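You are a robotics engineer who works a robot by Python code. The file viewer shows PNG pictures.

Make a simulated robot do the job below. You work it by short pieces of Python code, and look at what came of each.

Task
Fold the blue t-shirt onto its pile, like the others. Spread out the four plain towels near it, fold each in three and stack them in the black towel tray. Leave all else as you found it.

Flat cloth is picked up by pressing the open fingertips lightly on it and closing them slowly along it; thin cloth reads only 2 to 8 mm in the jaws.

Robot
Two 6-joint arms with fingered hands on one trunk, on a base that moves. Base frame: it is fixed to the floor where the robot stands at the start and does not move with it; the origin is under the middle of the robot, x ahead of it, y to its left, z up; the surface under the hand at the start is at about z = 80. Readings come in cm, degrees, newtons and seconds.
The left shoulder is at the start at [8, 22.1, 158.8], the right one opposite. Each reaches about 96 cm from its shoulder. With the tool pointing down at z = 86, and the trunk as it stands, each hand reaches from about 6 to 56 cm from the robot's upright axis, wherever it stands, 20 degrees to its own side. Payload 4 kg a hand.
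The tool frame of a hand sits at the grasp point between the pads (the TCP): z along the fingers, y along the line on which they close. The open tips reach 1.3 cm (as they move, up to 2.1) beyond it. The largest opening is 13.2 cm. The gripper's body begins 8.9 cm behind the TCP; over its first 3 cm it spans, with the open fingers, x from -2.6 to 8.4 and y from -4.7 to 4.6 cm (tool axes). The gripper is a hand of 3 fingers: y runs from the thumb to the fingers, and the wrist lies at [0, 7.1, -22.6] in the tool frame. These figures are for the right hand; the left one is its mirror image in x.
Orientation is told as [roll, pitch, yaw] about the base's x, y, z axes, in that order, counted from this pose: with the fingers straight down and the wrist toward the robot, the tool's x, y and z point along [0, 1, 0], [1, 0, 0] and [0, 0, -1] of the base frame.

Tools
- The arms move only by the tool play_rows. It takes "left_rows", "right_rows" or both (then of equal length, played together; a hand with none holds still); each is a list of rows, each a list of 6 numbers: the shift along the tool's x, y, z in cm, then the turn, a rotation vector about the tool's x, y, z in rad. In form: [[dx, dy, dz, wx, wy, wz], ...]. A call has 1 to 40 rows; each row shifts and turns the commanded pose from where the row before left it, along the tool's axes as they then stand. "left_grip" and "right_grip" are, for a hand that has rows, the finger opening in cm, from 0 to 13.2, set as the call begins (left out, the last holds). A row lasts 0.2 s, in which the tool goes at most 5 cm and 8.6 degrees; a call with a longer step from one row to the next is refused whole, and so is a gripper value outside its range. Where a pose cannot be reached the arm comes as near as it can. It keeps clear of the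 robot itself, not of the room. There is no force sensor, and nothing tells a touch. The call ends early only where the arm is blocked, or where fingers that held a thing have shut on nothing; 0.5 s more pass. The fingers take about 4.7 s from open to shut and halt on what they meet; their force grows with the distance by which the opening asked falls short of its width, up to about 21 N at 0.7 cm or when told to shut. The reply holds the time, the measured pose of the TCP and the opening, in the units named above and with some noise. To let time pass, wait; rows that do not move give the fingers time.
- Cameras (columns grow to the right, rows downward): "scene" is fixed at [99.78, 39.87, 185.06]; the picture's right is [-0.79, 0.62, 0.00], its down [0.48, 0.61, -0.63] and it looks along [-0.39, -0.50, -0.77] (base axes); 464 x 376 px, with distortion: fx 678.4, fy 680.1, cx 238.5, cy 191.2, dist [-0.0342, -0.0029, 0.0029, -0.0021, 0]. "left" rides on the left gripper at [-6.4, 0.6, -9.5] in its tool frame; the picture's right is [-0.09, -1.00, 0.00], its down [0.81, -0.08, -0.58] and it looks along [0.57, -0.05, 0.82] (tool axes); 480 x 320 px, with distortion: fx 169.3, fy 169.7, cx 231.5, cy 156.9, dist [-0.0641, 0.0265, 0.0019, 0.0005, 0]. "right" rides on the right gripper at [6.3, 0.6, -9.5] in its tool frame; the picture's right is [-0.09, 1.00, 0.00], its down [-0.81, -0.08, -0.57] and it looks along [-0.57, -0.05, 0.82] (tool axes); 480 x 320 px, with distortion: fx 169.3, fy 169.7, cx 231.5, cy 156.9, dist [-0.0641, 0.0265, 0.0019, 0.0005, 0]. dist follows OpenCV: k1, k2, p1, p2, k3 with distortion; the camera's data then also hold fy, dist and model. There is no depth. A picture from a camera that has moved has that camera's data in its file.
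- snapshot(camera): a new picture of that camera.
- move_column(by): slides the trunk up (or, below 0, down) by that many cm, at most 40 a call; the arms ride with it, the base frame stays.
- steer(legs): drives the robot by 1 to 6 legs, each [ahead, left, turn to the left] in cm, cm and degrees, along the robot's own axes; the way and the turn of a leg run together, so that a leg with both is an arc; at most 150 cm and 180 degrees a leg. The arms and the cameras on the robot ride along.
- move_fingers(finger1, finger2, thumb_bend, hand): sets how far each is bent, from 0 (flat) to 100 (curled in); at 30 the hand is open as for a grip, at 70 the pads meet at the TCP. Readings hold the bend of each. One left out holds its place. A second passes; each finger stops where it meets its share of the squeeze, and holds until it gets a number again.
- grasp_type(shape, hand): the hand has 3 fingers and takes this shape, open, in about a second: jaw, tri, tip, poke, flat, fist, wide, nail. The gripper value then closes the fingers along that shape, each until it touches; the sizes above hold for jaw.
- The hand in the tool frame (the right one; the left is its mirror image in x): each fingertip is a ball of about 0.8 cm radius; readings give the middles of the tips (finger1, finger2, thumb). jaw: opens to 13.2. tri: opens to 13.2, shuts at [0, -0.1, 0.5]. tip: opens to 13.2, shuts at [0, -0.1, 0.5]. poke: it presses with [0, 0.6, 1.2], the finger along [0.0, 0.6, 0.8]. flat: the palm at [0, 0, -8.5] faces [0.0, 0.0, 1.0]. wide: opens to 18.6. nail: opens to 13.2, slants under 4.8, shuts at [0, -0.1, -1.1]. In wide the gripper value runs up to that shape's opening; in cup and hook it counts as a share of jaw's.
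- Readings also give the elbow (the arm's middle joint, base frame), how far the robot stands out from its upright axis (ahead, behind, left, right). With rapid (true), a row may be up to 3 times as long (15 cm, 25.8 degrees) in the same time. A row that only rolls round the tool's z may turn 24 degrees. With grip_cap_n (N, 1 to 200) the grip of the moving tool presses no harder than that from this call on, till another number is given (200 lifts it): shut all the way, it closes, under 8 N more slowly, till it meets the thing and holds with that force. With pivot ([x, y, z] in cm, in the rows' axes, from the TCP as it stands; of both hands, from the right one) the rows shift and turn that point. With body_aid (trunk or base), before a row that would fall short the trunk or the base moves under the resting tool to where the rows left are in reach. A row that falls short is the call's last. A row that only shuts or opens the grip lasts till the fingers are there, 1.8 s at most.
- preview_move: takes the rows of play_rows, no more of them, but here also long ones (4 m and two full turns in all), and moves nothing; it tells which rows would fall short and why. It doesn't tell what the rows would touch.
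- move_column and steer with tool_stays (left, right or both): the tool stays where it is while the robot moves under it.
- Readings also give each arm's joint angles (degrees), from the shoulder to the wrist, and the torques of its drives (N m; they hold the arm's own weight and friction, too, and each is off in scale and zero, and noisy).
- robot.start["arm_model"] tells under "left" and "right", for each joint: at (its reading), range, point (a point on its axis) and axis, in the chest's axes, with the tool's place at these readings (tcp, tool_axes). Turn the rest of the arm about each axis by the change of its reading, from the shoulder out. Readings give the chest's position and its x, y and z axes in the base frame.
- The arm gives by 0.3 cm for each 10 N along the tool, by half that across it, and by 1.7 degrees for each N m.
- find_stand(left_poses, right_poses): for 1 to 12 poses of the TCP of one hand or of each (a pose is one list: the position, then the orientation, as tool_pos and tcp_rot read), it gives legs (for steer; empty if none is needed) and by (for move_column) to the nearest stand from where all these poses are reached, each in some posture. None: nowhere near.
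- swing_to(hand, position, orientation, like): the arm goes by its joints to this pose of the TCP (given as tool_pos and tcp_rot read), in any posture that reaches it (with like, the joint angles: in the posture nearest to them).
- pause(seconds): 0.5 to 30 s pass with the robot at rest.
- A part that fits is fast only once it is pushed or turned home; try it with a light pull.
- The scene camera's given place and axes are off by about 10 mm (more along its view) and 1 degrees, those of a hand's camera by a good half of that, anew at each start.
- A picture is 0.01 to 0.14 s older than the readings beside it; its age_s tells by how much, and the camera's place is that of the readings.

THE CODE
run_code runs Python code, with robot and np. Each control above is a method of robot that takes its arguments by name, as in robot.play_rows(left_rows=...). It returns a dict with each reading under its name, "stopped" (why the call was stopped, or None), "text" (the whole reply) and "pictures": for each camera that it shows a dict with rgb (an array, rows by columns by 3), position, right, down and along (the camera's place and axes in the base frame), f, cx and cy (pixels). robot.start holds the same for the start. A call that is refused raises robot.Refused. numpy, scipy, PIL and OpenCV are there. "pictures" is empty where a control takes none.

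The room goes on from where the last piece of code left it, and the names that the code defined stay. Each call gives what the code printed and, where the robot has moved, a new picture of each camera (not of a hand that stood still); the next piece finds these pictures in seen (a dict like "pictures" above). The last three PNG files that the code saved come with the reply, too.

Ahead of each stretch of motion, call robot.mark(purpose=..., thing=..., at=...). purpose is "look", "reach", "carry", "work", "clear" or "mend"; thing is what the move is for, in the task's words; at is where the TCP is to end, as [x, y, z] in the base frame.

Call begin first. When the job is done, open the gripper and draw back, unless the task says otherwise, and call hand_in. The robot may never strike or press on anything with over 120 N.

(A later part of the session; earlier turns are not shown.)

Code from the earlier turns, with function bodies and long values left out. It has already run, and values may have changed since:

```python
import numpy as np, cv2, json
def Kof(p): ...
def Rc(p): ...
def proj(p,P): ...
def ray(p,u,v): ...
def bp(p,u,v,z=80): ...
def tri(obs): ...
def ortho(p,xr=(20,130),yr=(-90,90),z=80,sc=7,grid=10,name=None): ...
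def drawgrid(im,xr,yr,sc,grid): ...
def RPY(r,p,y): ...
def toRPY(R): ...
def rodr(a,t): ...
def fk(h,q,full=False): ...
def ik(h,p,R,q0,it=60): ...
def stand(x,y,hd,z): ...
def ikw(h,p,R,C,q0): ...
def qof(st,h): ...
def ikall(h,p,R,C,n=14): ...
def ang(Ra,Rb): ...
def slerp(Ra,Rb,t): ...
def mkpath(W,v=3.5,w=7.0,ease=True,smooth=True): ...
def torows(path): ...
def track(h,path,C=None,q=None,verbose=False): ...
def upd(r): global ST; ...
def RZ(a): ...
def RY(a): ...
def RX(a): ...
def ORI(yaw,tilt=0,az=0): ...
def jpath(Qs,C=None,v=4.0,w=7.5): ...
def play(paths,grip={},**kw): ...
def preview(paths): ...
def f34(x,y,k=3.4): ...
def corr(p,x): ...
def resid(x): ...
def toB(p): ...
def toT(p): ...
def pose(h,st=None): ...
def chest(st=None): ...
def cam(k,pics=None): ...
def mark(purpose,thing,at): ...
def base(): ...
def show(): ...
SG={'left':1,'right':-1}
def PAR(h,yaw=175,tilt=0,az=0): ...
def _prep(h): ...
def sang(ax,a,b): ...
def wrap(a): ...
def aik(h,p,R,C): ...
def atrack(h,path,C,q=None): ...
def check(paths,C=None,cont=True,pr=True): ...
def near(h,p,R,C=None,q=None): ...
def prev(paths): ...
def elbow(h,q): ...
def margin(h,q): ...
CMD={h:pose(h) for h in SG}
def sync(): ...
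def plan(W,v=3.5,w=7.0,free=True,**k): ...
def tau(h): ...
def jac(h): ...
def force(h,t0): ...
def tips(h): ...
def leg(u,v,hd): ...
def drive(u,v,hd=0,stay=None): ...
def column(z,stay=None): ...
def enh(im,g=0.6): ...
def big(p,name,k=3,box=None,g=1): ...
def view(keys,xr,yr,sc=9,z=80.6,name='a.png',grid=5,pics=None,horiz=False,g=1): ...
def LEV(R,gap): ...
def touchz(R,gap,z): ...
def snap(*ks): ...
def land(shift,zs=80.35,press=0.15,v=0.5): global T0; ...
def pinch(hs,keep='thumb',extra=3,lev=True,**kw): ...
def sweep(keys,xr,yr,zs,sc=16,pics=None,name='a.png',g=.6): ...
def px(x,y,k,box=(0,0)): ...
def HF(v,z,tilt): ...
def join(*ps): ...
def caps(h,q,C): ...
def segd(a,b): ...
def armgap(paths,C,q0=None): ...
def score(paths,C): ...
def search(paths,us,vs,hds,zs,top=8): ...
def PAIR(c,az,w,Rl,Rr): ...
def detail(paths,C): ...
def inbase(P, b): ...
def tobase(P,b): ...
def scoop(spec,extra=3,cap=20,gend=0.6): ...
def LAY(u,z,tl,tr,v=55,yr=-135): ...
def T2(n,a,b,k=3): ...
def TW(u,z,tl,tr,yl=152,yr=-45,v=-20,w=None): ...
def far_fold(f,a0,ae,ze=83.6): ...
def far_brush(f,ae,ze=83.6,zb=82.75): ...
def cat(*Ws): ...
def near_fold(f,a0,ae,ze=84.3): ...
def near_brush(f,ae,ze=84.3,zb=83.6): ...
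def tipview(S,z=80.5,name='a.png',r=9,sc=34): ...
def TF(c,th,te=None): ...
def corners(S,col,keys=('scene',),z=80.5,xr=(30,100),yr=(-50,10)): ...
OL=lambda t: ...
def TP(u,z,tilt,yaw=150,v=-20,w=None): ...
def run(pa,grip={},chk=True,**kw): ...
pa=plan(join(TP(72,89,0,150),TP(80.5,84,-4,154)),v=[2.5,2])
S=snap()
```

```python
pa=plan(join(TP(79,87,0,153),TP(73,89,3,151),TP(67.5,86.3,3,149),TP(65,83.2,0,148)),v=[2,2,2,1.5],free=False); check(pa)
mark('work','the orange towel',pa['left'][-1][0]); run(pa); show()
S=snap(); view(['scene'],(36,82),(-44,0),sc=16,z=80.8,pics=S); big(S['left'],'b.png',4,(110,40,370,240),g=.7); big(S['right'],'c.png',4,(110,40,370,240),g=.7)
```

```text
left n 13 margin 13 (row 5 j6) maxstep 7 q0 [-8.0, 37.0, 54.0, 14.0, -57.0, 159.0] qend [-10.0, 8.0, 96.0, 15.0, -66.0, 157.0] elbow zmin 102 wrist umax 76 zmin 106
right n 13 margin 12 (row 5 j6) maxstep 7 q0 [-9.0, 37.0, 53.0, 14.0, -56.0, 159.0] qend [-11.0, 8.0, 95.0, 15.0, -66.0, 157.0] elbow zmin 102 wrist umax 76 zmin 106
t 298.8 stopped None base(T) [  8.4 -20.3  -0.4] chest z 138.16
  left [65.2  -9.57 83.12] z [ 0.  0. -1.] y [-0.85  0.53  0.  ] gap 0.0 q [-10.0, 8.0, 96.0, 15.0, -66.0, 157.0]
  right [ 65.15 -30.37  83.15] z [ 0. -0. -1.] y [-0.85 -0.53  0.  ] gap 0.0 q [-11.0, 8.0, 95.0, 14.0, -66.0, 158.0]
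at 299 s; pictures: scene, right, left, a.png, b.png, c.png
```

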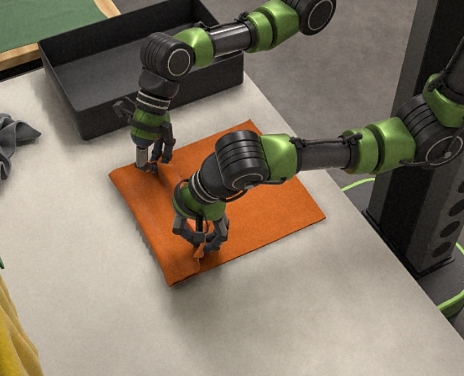

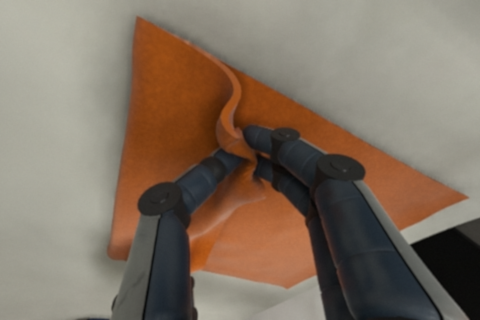

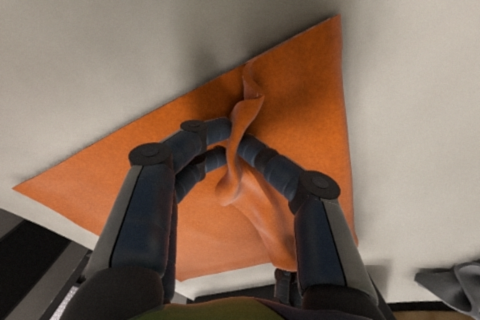

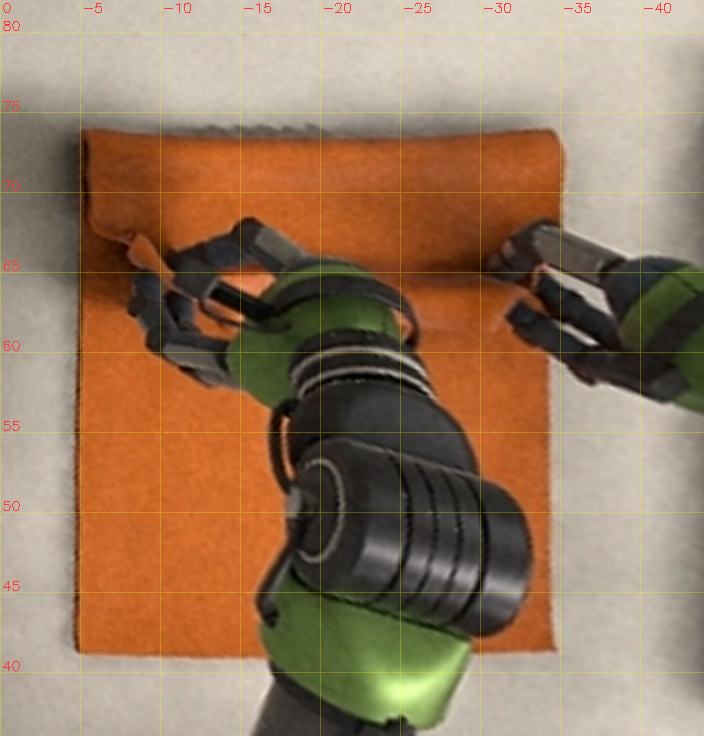

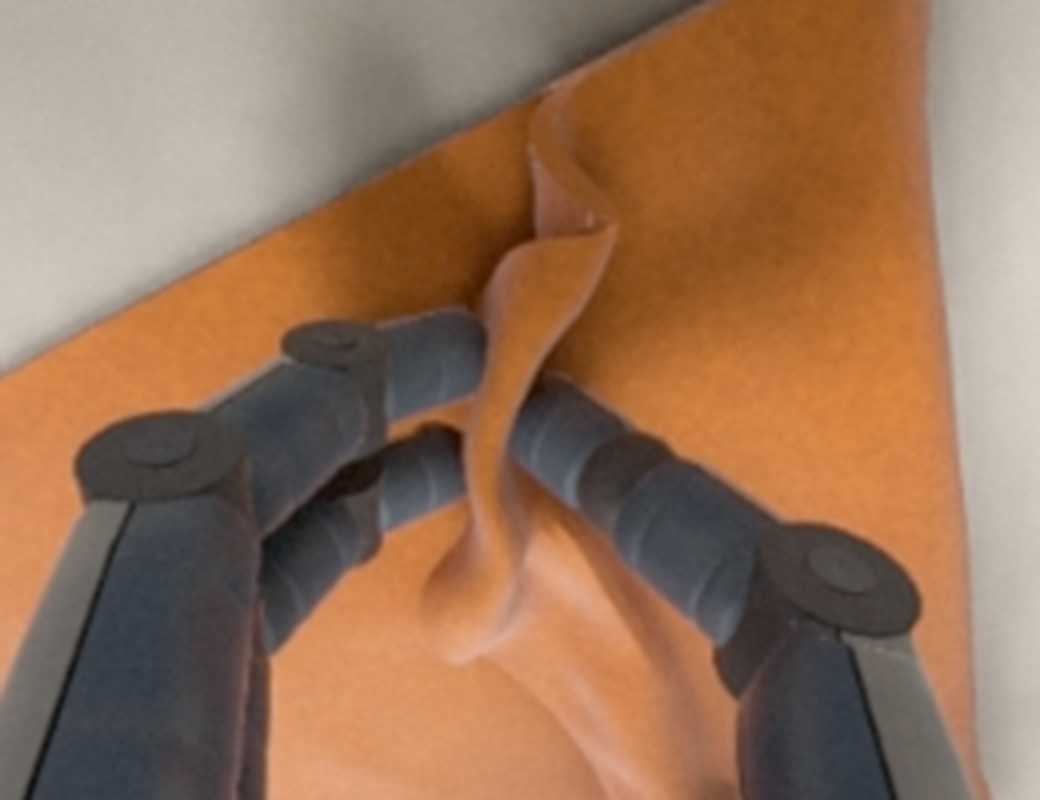

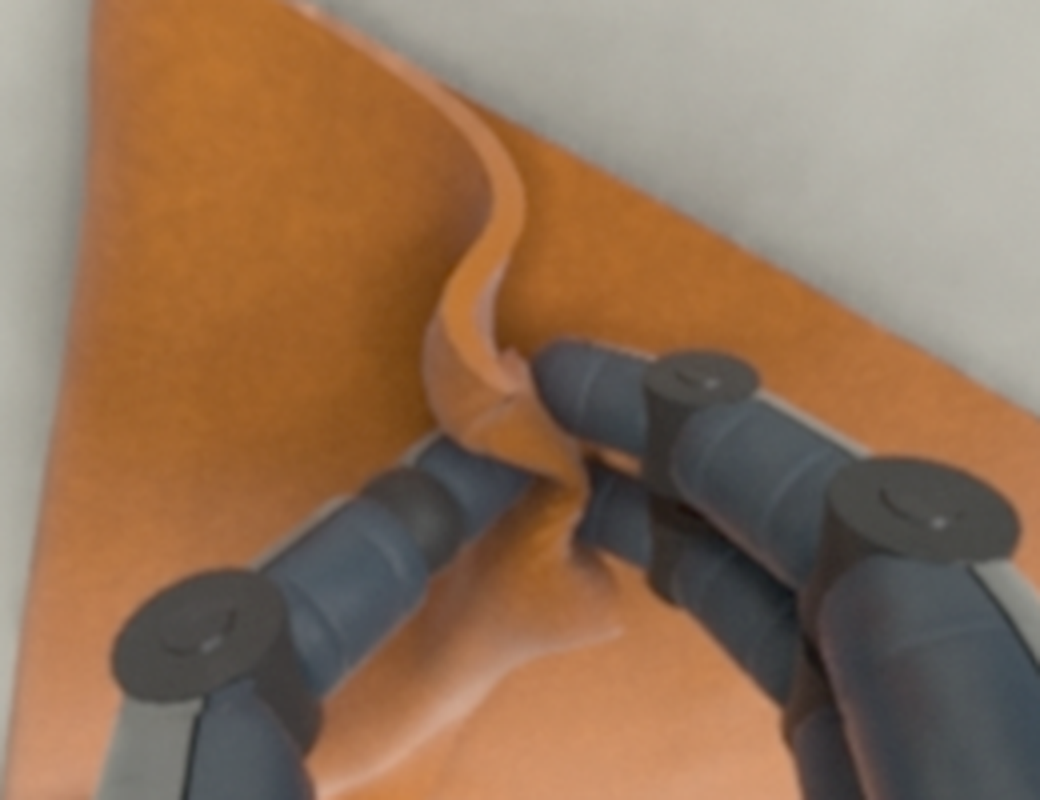

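```python
def unpinch(hs,gap,z,keep='thumb',up=4.0,after=None):
    n=int(np.ceil(gap/2/0.28)); pa={}
    run(plan({h:[(np.r_[pose(h)[0][:2],z],CMD[h][1])] for h in hs},v=0.5),chk=False)
    for h in hs:
        p,R=CMD[h]; d=R[:,1].copy(); d[2]=0; d/=np.linalg.norm(d); d=d*{'thumb':1,'fingers':-1,'none':0}[keep]*(gap/2-0.1)
        pa[h]=[(p+d*i/n,R) for i in range(n+1)]+[(p+d+[0,0,up*t],R) for t in (0.1,0.35,0.7,1)]
    return run(pa,{h:gap for h in hs},chk=False)
mark('clear','the orange towel',[62.5,-8,86.5])
unpinch(['left','right'],5.2,82.4)
run(plan(join(TP(50,90,0,146,w=23)),v=3.5)); show()
S=snap(); view(['scene'],(36,82),(-44,0),sc=16,z=80.8,pics=S); big(S['scene'],'b.png',6,(90,105,340,300),g=.8)
```

```text
t 304.6 stopped None base(T) [  8.4 -20.3  -0.4] chest z 138.16
  left [50.04 -8.52 90.04] z [-0. -0. -1.] y [-0.83  0.56  0.  ] gap 5.21 q [-13.0, -12.0, 129.0, 14.0, -79.0, 161.0]
  right [ 50.04 -31.55  90.03] z [ 0.  0. -1.] y [-0.83 -0.56 -0.  ] gap 5.26 q [-14.0, -12.0, 128.0, 13.0, -79.0, 162.0]
at 305 s; pictures: scene, right, left, a.png, b.png
```

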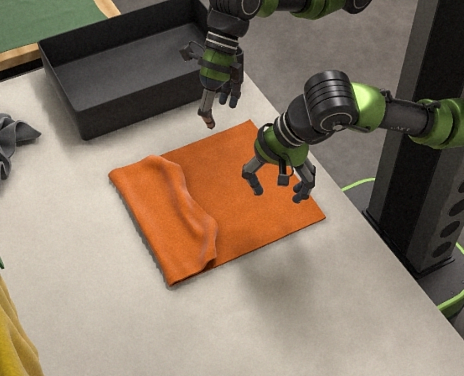

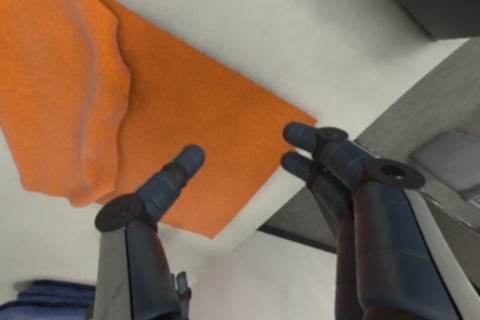

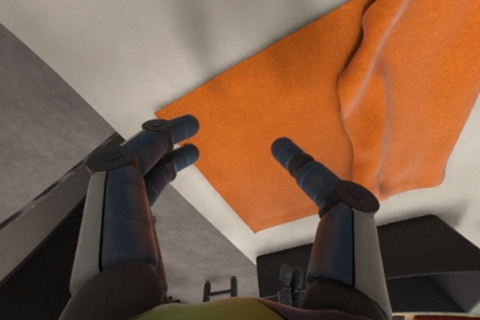

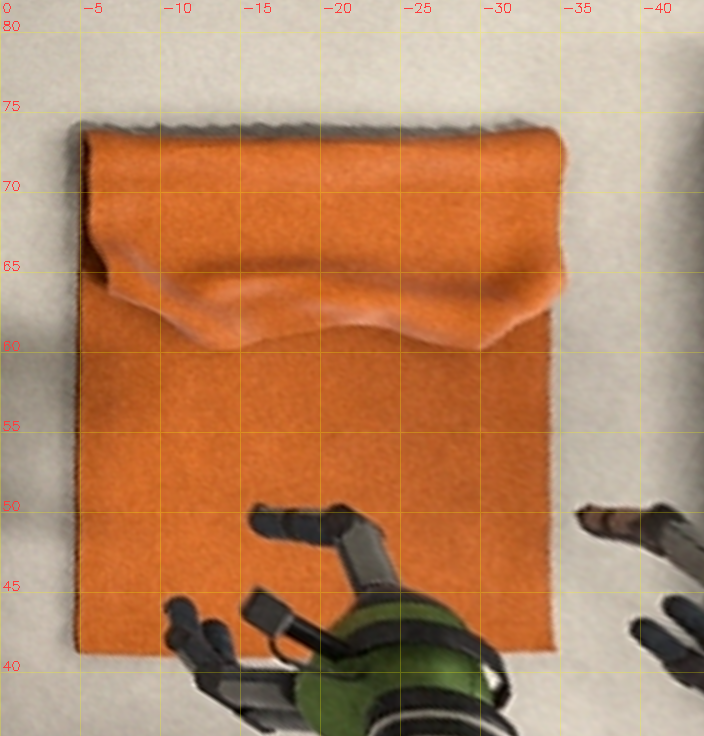

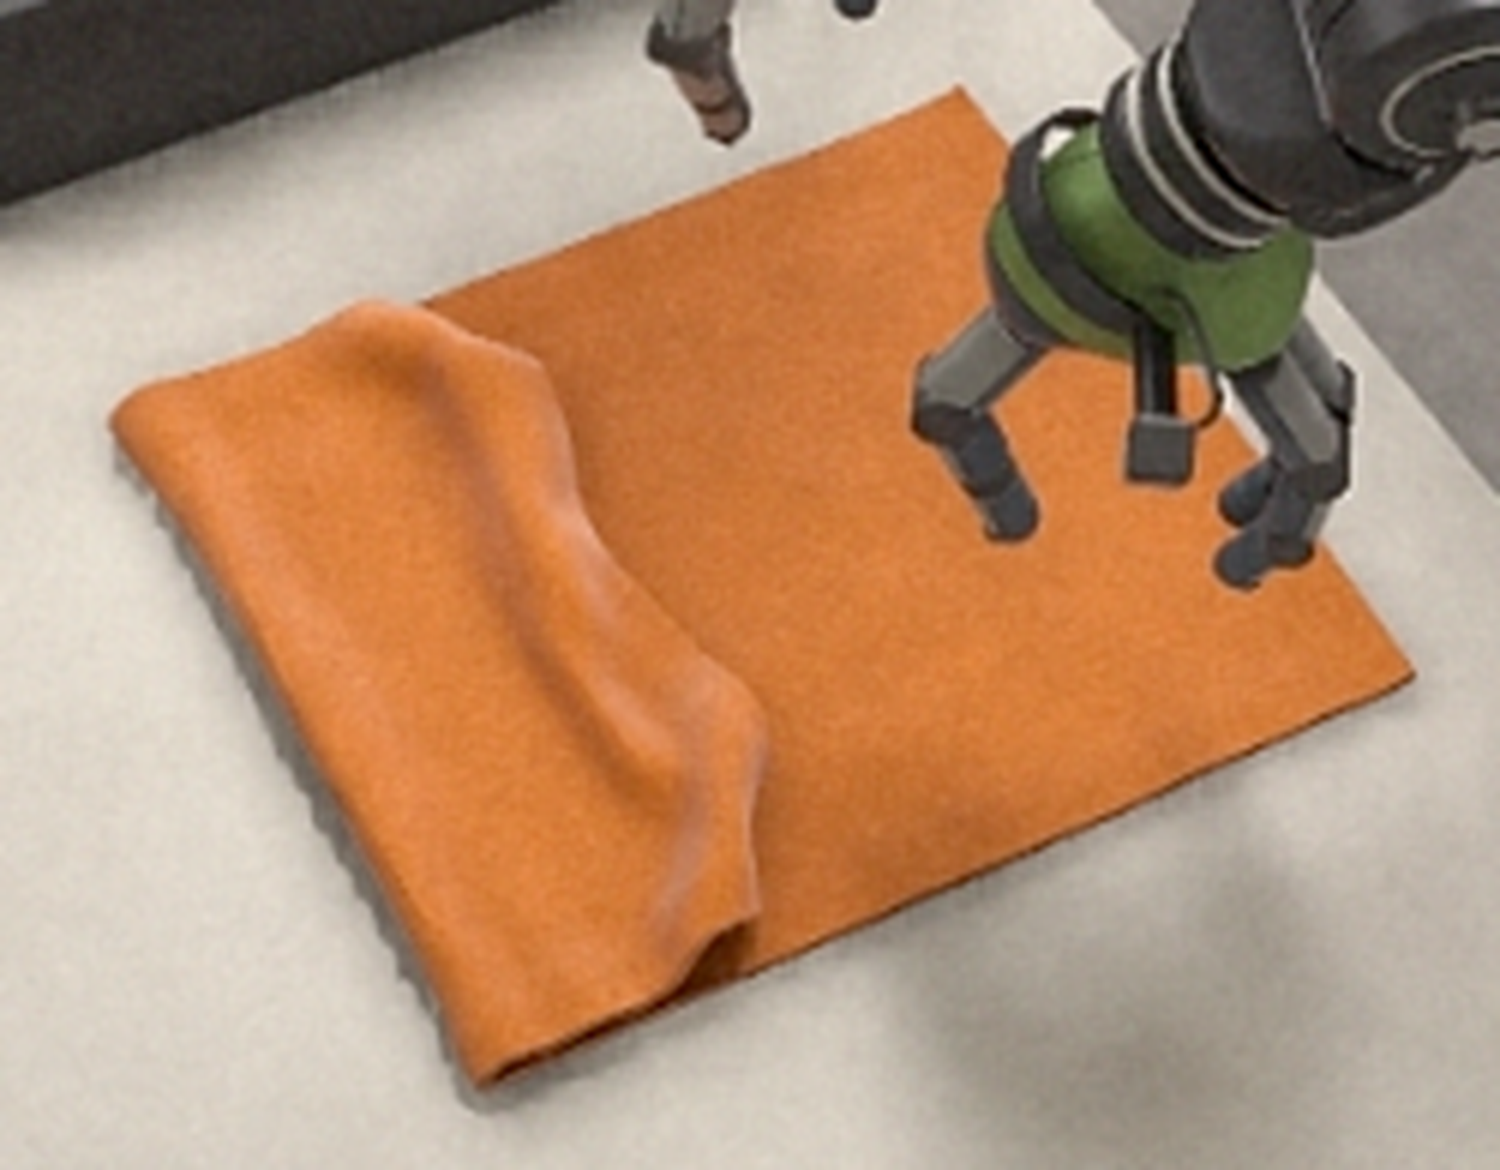

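```python
g={'left':(np.array([45.0,-8.5,83.6]),ORI(152)),'right':(np.array([45.1,-31.3,83.6]),ORI(-152))}
mark('reach','the orange towel',g['left'][0]); run(plan({h:[g[h]] for h in g},v=2.2),{'left':4.9,'right':4.9})
S=snap('left','right'); tipview(S); show()
```

```text
t 306.3 stopped None base(T) [  8.4 -20.3  -0.4] chest z 138.16
  left [45.05 -8.52 83.61] z [-0. -0. -1.] y [-0.88  0.47  0.  ] gap 4.87 q [-17.0, -23.0, 126.0, 8.0, -64.0, 168.0]
  right [ 45.04 -31.25  83.68] z [-0.01  0.   -1.  ] y [-0.88 -0.47  0.01] gap 4.87 q [-19.0, -22.0, 125.0, 7.0, -64.0, 170.0]
at 306 s; pictures: scene, right, left, a.png
```

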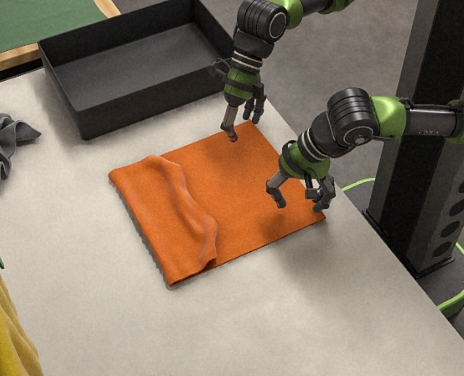

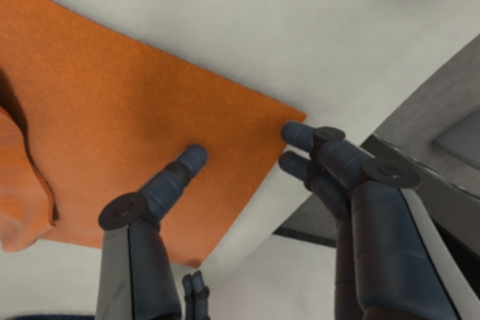

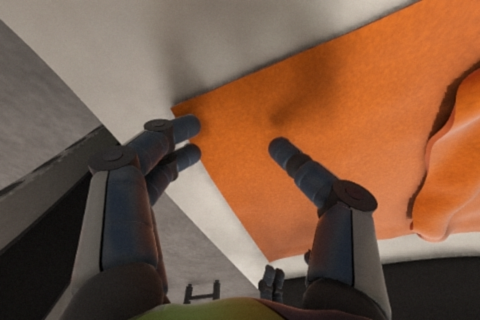

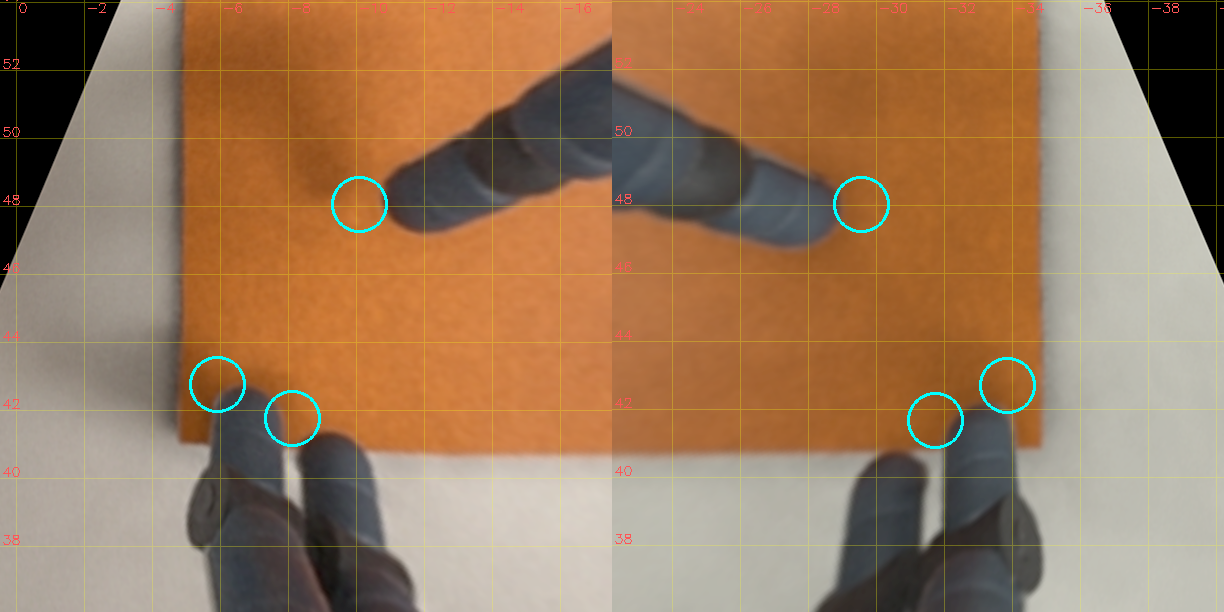

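```python
for h in SG: CMD[h]=(CMD[h][0],ORI(SG[h]*149))
land({'left':(-0.45,-0.1),'right':(-0.45,0.0)},zs=80.5,press=0.25)
mark('work','the orange towel',[50,-9.6,86]); pinch(['left','right'],'thumb')
f=TF((0,-19.9),0,0); bb=10.3
run(plan(join(f(49,86,-3,146,bb)),v=1.5,free=False)); show()
```

```text
left cmd [44.6  -8.62 81.59] meas [44.57 -8.6  81.73] F [-0.4 -1.1  1. ] tips z [81.25 81.24 81.33]
right cmd [ 44.59 -31.25  81.65] meas [ 44.59 -31.26  81.76] F [-2.2  1.5  3.1] tips z [81.16 81.29 81.26]
left gap 0.0 bend [71.0, 70.0, 70.0] pos [46.52 -9.78 81.75] F [-2.   0.6  3.5]
right gap 0.0 bend [70.0, 68.0, 70.0] pos [ 46.53 -30.1   81.84] F [-2.6 -0.2  3.4]
t 312.4 stopped None base(T) [  8.4 -20.3  -0.4] chest z 138.16
  left [49.03 -9.61 86.  ] z [-0.05  0.   -1.  ] y [-0.83  0.56  0.04] gap 0.0 q [-15.0, -13.0, 123.0, 12.0, -74.0, 163.0]
  right [ 49.09 -30.23  85.95] z [-0.05 -0.   -1.  ] y [-0.83 -0.56  0.04] gap 0.0 q [-17.0, -13.0, 123.0, 12.0, -74.0, 163.0]
at 312 s; pictures: scene, right, left
```

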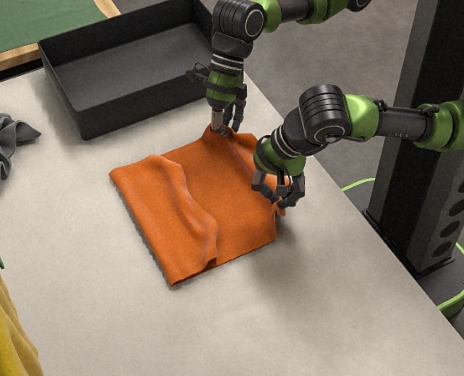

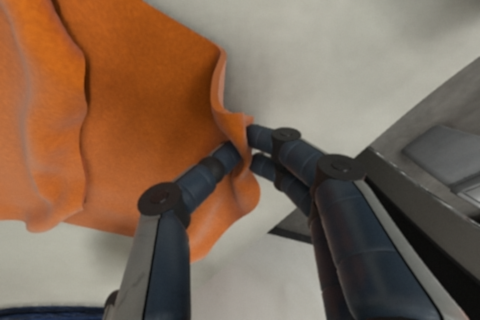

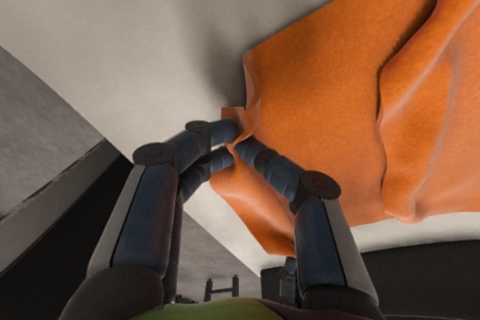

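```python
import inspect
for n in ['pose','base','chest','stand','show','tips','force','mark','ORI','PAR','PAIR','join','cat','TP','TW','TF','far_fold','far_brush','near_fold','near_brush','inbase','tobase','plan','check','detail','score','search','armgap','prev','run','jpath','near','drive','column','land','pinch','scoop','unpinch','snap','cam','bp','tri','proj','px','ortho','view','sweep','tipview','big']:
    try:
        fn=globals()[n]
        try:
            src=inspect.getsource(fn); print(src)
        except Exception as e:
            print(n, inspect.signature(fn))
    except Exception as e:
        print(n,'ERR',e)
show()
```

```text
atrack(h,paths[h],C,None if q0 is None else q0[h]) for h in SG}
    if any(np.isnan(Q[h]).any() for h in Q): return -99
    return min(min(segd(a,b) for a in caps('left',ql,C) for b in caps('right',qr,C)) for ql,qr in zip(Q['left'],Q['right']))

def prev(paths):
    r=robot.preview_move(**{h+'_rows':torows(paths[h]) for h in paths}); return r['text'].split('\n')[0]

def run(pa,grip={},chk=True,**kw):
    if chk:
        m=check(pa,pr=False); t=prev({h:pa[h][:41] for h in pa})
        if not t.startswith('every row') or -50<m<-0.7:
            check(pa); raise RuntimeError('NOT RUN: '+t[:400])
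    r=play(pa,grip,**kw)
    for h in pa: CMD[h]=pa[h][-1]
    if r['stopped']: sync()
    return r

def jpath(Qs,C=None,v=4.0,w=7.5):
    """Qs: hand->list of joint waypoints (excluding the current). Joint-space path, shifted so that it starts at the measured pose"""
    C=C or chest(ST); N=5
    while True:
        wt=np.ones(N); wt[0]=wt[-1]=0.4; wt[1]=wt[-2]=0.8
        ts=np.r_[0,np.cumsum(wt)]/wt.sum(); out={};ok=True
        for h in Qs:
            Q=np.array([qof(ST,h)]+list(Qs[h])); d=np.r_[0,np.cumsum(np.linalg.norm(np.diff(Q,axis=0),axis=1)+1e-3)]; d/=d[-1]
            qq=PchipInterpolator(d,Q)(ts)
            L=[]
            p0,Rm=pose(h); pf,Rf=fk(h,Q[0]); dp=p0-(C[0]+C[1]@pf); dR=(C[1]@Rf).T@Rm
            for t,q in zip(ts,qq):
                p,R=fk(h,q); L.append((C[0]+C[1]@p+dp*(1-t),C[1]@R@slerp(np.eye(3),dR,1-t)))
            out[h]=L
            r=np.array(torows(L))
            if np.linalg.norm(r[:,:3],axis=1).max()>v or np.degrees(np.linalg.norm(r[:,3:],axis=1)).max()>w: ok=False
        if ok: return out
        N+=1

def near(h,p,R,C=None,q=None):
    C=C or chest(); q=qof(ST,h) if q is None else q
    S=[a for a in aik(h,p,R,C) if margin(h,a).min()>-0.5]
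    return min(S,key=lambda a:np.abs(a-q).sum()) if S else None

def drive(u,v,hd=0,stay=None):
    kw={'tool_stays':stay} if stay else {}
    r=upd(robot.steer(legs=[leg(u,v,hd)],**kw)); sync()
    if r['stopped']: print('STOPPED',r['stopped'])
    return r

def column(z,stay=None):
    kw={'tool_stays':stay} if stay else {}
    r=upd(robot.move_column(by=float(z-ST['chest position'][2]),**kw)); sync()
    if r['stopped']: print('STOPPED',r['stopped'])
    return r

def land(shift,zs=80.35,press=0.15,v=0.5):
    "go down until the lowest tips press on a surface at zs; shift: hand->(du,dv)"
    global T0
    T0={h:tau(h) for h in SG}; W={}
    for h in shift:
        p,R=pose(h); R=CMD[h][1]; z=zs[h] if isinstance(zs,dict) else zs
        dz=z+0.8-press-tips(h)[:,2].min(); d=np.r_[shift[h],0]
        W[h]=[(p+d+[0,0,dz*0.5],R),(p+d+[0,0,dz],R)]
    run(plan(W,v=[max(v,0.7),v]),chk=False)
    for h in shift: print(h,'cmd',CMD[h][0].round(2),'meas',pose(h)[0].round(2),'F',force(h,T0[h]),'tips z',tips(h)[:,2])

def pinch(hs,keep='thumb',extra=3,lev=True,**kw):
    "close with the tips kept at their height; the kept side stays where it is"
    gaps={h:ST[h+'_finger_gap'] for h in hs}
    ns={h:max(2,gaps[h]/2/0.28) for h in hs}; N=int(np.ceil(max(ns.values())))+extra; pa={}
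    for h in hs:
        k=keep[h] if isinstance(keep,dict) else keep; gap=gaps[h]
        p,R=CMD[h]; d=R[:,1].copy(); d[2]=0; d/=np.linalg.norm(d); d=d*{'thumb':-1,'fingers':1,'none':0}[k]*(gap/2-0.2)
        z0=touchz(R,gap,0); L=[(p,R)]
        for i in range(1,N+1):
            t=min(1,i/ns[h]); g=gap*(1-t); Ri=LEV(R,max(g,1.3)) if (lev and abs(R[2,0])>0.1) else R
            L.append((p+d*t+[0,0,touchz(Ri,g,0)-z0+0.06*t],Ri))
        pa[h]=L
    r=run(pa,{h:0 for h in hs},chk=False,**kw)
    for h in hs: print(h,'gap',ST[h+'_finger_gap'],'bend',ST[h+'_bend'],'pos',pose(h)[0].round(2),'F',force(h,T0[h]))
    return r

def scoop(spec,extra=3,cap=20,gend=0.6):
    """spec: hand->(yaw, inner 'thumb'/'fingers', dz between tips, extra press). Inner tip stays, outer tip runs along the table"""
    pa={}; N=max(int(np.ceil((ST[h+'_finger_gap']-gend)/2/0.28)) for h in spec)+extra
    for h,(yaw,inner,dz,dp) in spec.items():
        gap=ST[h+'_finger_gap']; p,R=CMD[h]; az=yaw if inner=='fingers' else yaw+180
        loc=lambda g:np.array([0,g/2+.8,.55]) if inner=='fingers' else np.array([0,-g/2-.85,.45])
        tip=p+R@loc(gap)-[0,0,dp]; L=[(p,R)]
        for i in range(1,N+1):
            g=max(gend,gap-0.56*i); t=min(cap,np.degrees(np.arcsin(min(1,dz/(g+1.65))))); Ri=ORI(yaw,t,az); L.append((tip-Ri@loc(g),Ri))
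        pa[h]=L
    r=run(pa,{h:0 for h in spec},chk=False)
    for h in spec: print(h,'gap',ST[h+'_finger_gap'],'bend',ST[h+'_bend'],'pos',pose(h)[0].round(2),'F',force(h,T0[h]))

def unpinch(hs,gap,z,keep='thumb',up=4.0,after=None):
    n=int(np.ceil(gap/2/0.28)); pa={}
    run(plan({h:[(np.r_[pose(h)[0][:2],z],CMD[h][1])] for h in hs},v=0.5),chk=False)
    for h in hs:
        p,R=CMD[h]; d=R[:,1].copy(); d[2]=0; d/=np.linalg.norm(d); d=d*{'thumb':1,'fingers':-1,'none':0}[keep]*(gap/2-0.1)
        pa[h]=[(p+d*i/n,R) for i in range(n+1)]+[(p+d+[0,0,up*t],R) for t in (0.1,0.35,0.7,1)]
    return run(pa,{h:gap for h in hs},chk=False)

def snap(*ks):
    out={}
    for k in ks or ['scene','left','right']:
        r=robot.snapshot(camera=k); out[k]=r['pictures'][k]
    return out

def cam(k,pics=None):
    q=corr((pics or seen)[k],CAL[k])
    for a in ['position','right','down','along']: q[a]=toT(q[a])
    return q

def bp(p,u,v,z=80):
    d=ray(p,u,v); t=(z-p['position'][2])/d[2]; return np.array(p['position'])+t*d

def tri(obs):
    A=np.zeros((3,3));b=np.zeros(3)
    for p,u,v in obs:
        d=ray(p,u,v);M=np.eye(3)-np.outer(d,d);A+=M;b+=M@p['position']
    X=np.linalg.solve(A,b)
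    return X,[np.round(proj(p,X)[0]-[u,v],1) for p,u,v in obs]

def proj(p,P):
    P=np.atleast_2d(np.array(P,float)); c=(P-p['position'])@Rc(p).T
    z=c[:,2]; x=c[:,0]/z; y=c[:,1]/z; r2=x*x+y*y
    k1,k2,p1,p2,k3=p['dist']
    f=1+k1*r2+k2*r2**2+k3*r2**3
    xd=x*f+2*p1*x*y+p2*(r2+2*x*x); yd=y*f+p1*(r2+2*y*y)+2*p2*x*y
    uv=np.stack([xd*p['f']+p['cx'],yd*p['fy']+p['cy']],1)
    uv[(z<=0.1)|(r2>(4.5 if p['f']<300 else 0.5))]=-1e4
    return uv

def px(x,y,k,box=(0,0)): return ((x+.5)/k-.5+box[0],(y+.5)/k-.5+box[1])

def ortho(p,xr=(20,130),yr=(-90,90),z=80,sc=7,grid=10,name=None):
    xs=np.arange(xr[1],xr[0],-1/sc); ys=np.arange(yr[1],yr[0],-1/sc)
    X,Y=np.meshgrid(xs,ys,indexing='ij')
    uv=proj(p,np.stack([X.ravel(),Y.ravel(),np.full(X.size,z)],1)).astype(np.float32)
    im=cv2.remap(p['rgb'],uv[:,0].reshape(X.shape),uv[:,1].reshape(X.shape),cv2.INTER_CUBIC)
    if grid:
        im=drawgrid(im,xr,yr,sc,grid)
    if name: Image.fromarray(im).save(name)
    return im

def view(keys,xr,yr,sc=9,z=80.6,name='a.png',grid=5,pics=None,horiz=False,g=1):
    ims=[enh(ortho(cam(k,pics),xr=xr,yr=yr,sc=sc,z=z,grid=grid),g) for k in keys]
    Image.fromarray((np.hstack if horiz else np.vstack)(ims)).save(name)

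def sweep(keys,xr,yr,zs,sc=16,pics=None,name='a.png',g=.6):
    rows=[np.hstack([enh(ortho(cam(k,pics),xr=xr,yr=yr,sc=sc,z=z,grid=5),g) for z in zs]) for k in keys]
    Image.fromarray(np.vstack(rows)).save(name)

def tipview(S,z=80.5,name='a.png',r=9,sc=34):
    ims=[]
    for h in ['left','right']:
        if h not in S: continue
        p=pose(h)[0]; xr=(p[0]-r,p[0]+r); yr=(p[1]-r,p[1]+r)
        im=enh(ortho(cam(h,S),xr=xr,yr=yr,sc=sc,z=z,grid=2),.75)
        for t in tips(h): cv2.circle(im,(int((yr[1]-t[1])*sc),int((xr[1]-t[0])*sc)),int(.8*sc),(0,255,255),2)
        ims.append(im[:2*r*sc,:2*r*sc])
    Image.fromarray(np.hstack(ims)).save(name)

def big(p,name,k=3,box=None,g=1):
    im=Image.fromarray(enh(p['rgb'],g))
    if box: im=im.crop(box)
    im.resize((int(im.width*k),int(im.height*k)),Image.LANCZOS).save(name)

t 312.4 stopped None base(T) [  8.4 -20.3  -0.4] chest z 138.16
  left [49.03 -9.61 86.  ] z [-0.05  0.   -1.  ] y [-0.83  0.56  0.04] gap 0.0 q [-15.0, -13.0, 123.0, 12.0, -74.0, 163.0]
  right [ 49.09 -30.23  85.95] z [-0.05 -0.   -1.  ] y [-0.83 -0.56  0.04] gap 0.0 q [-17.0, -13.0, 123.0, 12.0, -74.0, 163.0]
at 312 s; pictures: none, as the robot has not moved
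```

```python
S=snap()
big(S['scene'],'s.png',2.5)
view(['scene'],(33,85),(-48,8),sc=16,z=81,pics=S,name='a.png',g=.8)
```

```text
at 312 s; pictures: s.png, a.png
```

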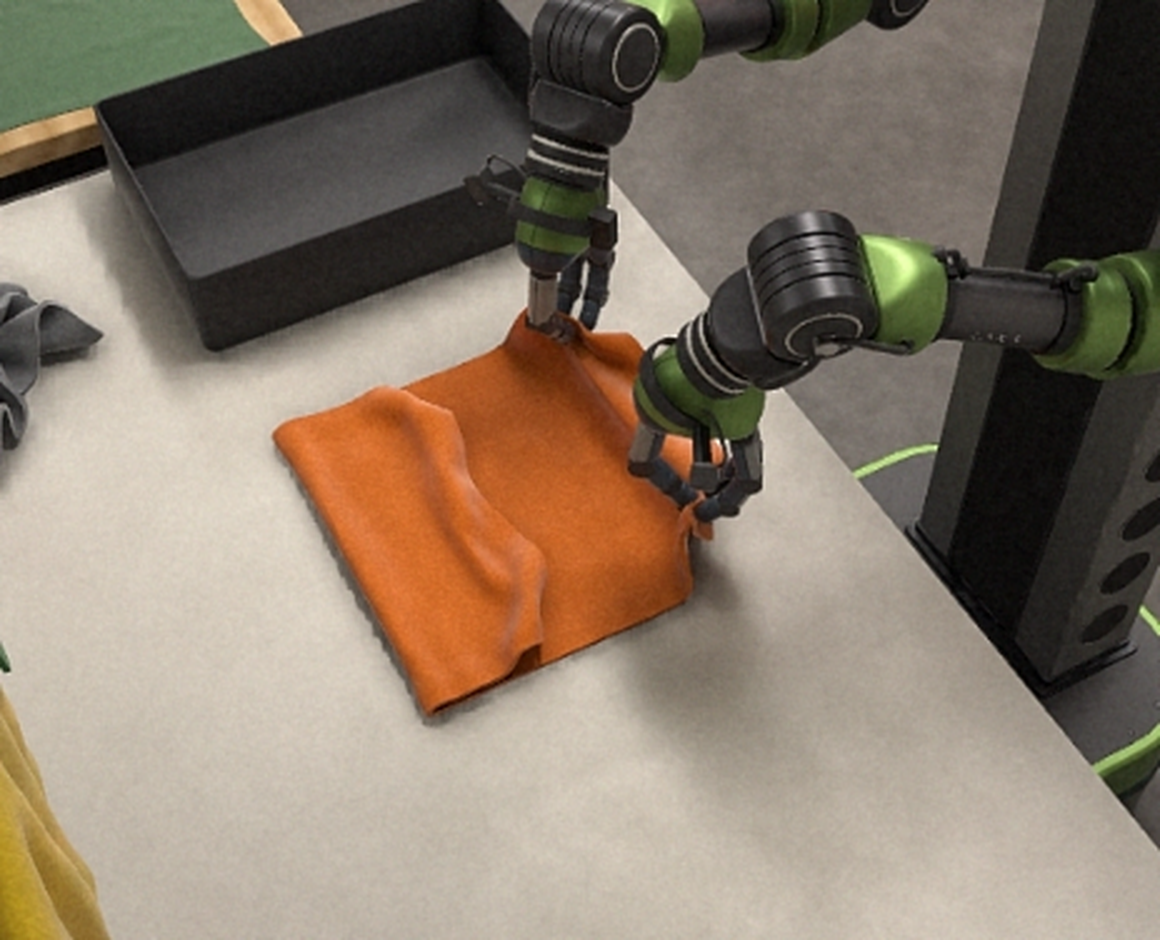

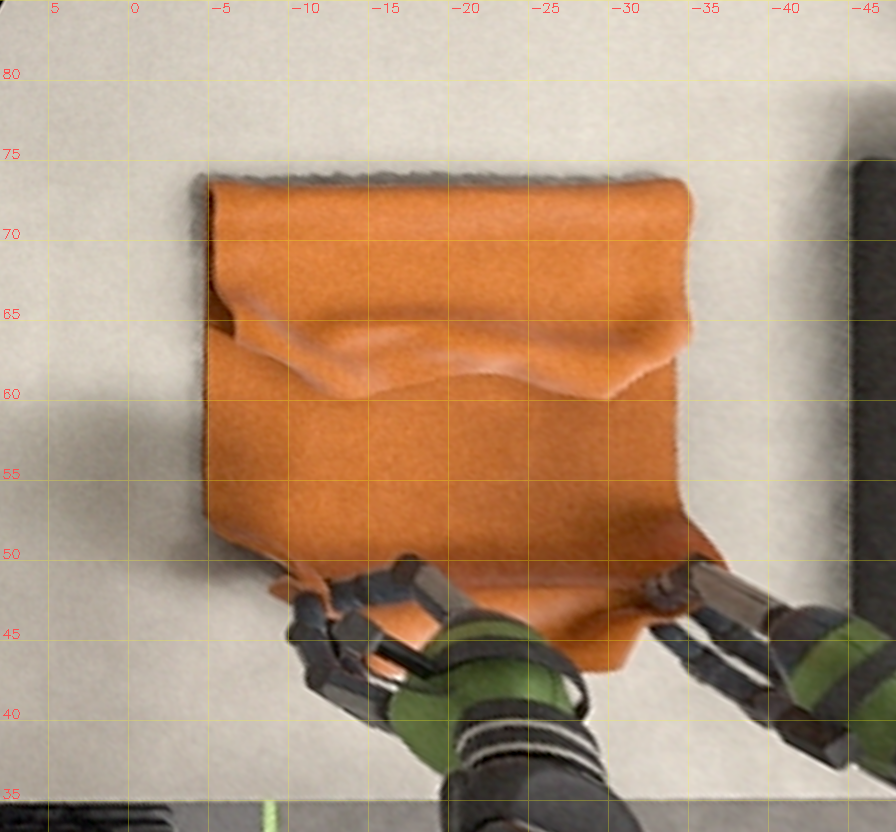

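```python
f=TF((0,-19.9),0,0); bb=10.3
W=join(f(52.5,88.6,-8,148,bb),f(57,89.8,-15,150,bb),f(62.5,88.3,-26,153,bb),f(66.2,85,-36,155,bb))
pa=plan(W,v=2.5)
check(pa)
mark('work','orange towel: fold the near third over',[66.2,-19.9,85])
run(pa)
show()
S=snap()
big(S['scene'],'s.png',2.5)
view(['scene'],(45,85),(-43,3),sc=18,z=82,pics=S,name='a.png',g=.8)
```

```text
left n 10 margin 3 (row 8 j6) maxstep 11 q0 [-15.0, -13.0, 123.0, 13.0, -74.0, 163.0] qend [-8.0, 34.0, 59.0, 15.0, -89.0, 169.0] elbow zmin 100 wrist umax 74 zmin 107
right n 10 margin 2 (row 8 j6) maxstep 11 q0 [-16.0, -12.0, 122.0, 12.0, -74.0, 163.0] qend [-9.0, 35.0, 58.0, 15.0, -89.0, 169.0] elbow zmin 101 wrist umax 74 zmin 107
t 315.0 stopped None base(T) [  8.4 -20.3  -0.4] chest z 138.16
  left [66.16 -9.64 85.04] z [-0.59  0.   -0.81] y [-0.73  0.42  0.53] gap 0.0 q [-8.0, 33.0, 61.0, 15.0, -90.0, 169.0]
  right [ 66.16 -30.15  85.01] z [-0.59  0.01 -0.81] y [-0.73 -0.42  0.53] gap 0.0 q [-9.0, 33.0, 60.0, 16.0, -90.0, 170.0]
at 315 s; pictures: scene, right, left, s.png, a.png
```

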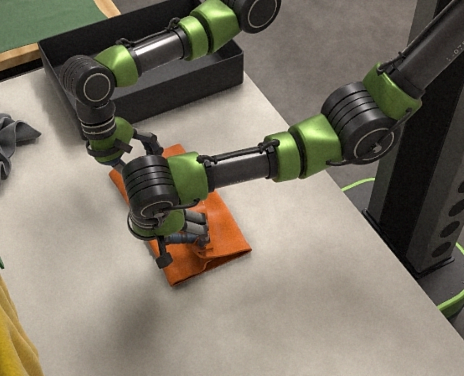

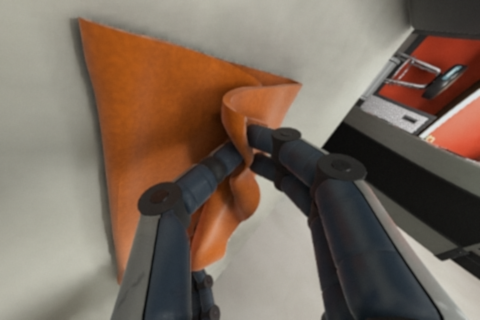

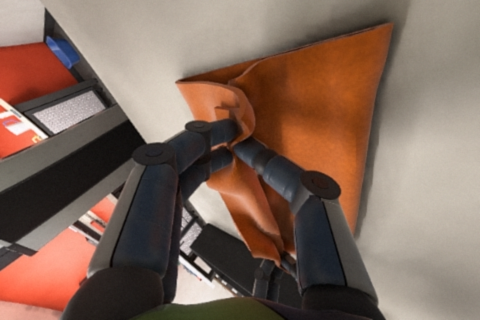

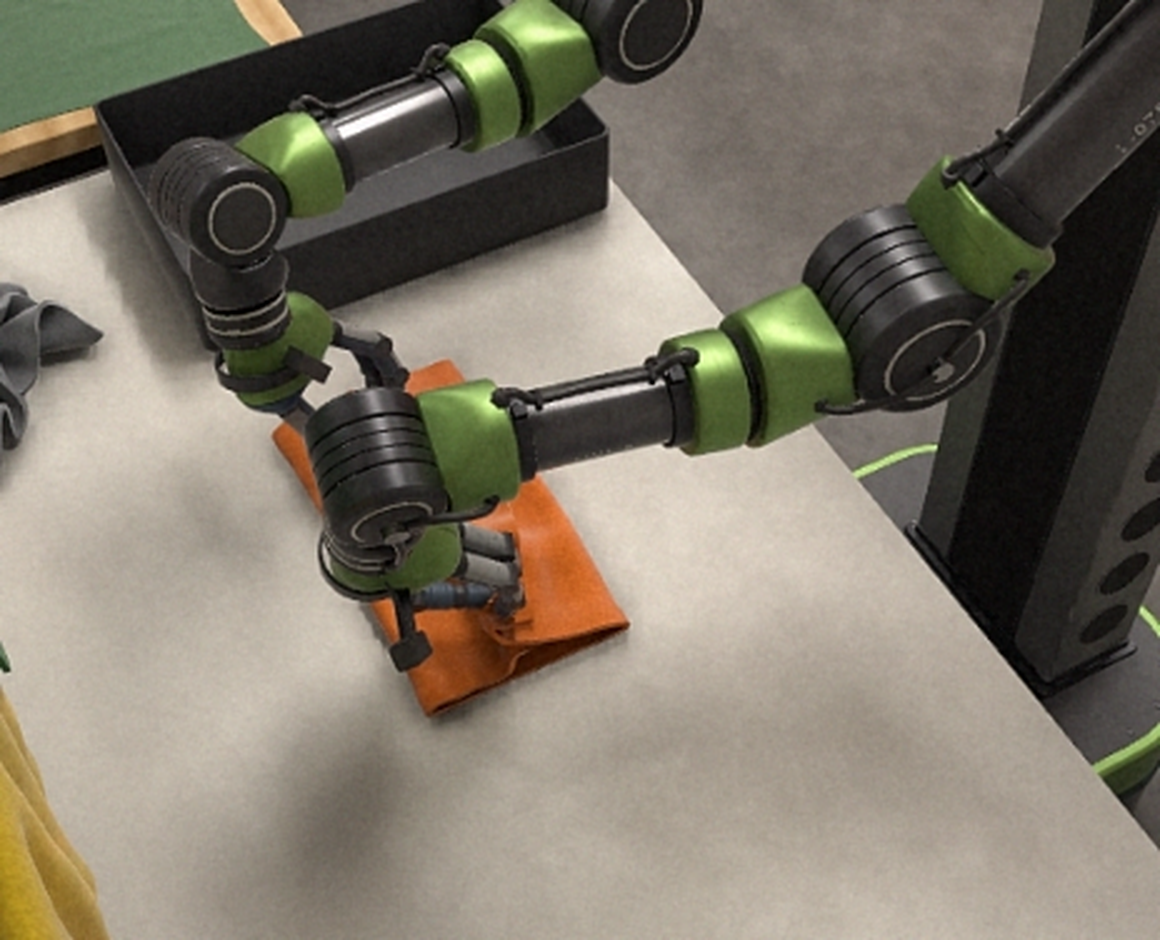

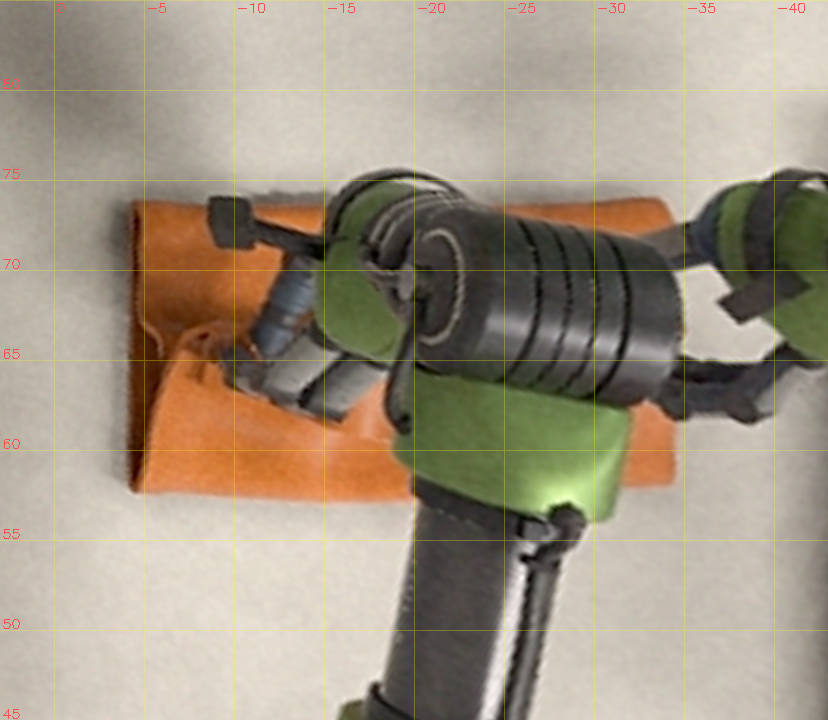

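```python
big(S['left'],'l.png',4,box=(140,0,420,280),g=.7)
big(S['right'],'r.png',4,box=(60,0,340,290),g=.7)
for h in SG: print(h,tips(h).round(1))
```

```text
left [[ 65.8  -8.2  84.7]
 [ 64.9 -10.4  85.2]
 [ 66.5 -10.   84.3]]
right [[ 65.6 -31.6  84.7]
 [ 64.6 -29.5  85.4]
 [ 66.5 -29.8  84.2]]
at 315 s; pictures: l.png, r.png
```

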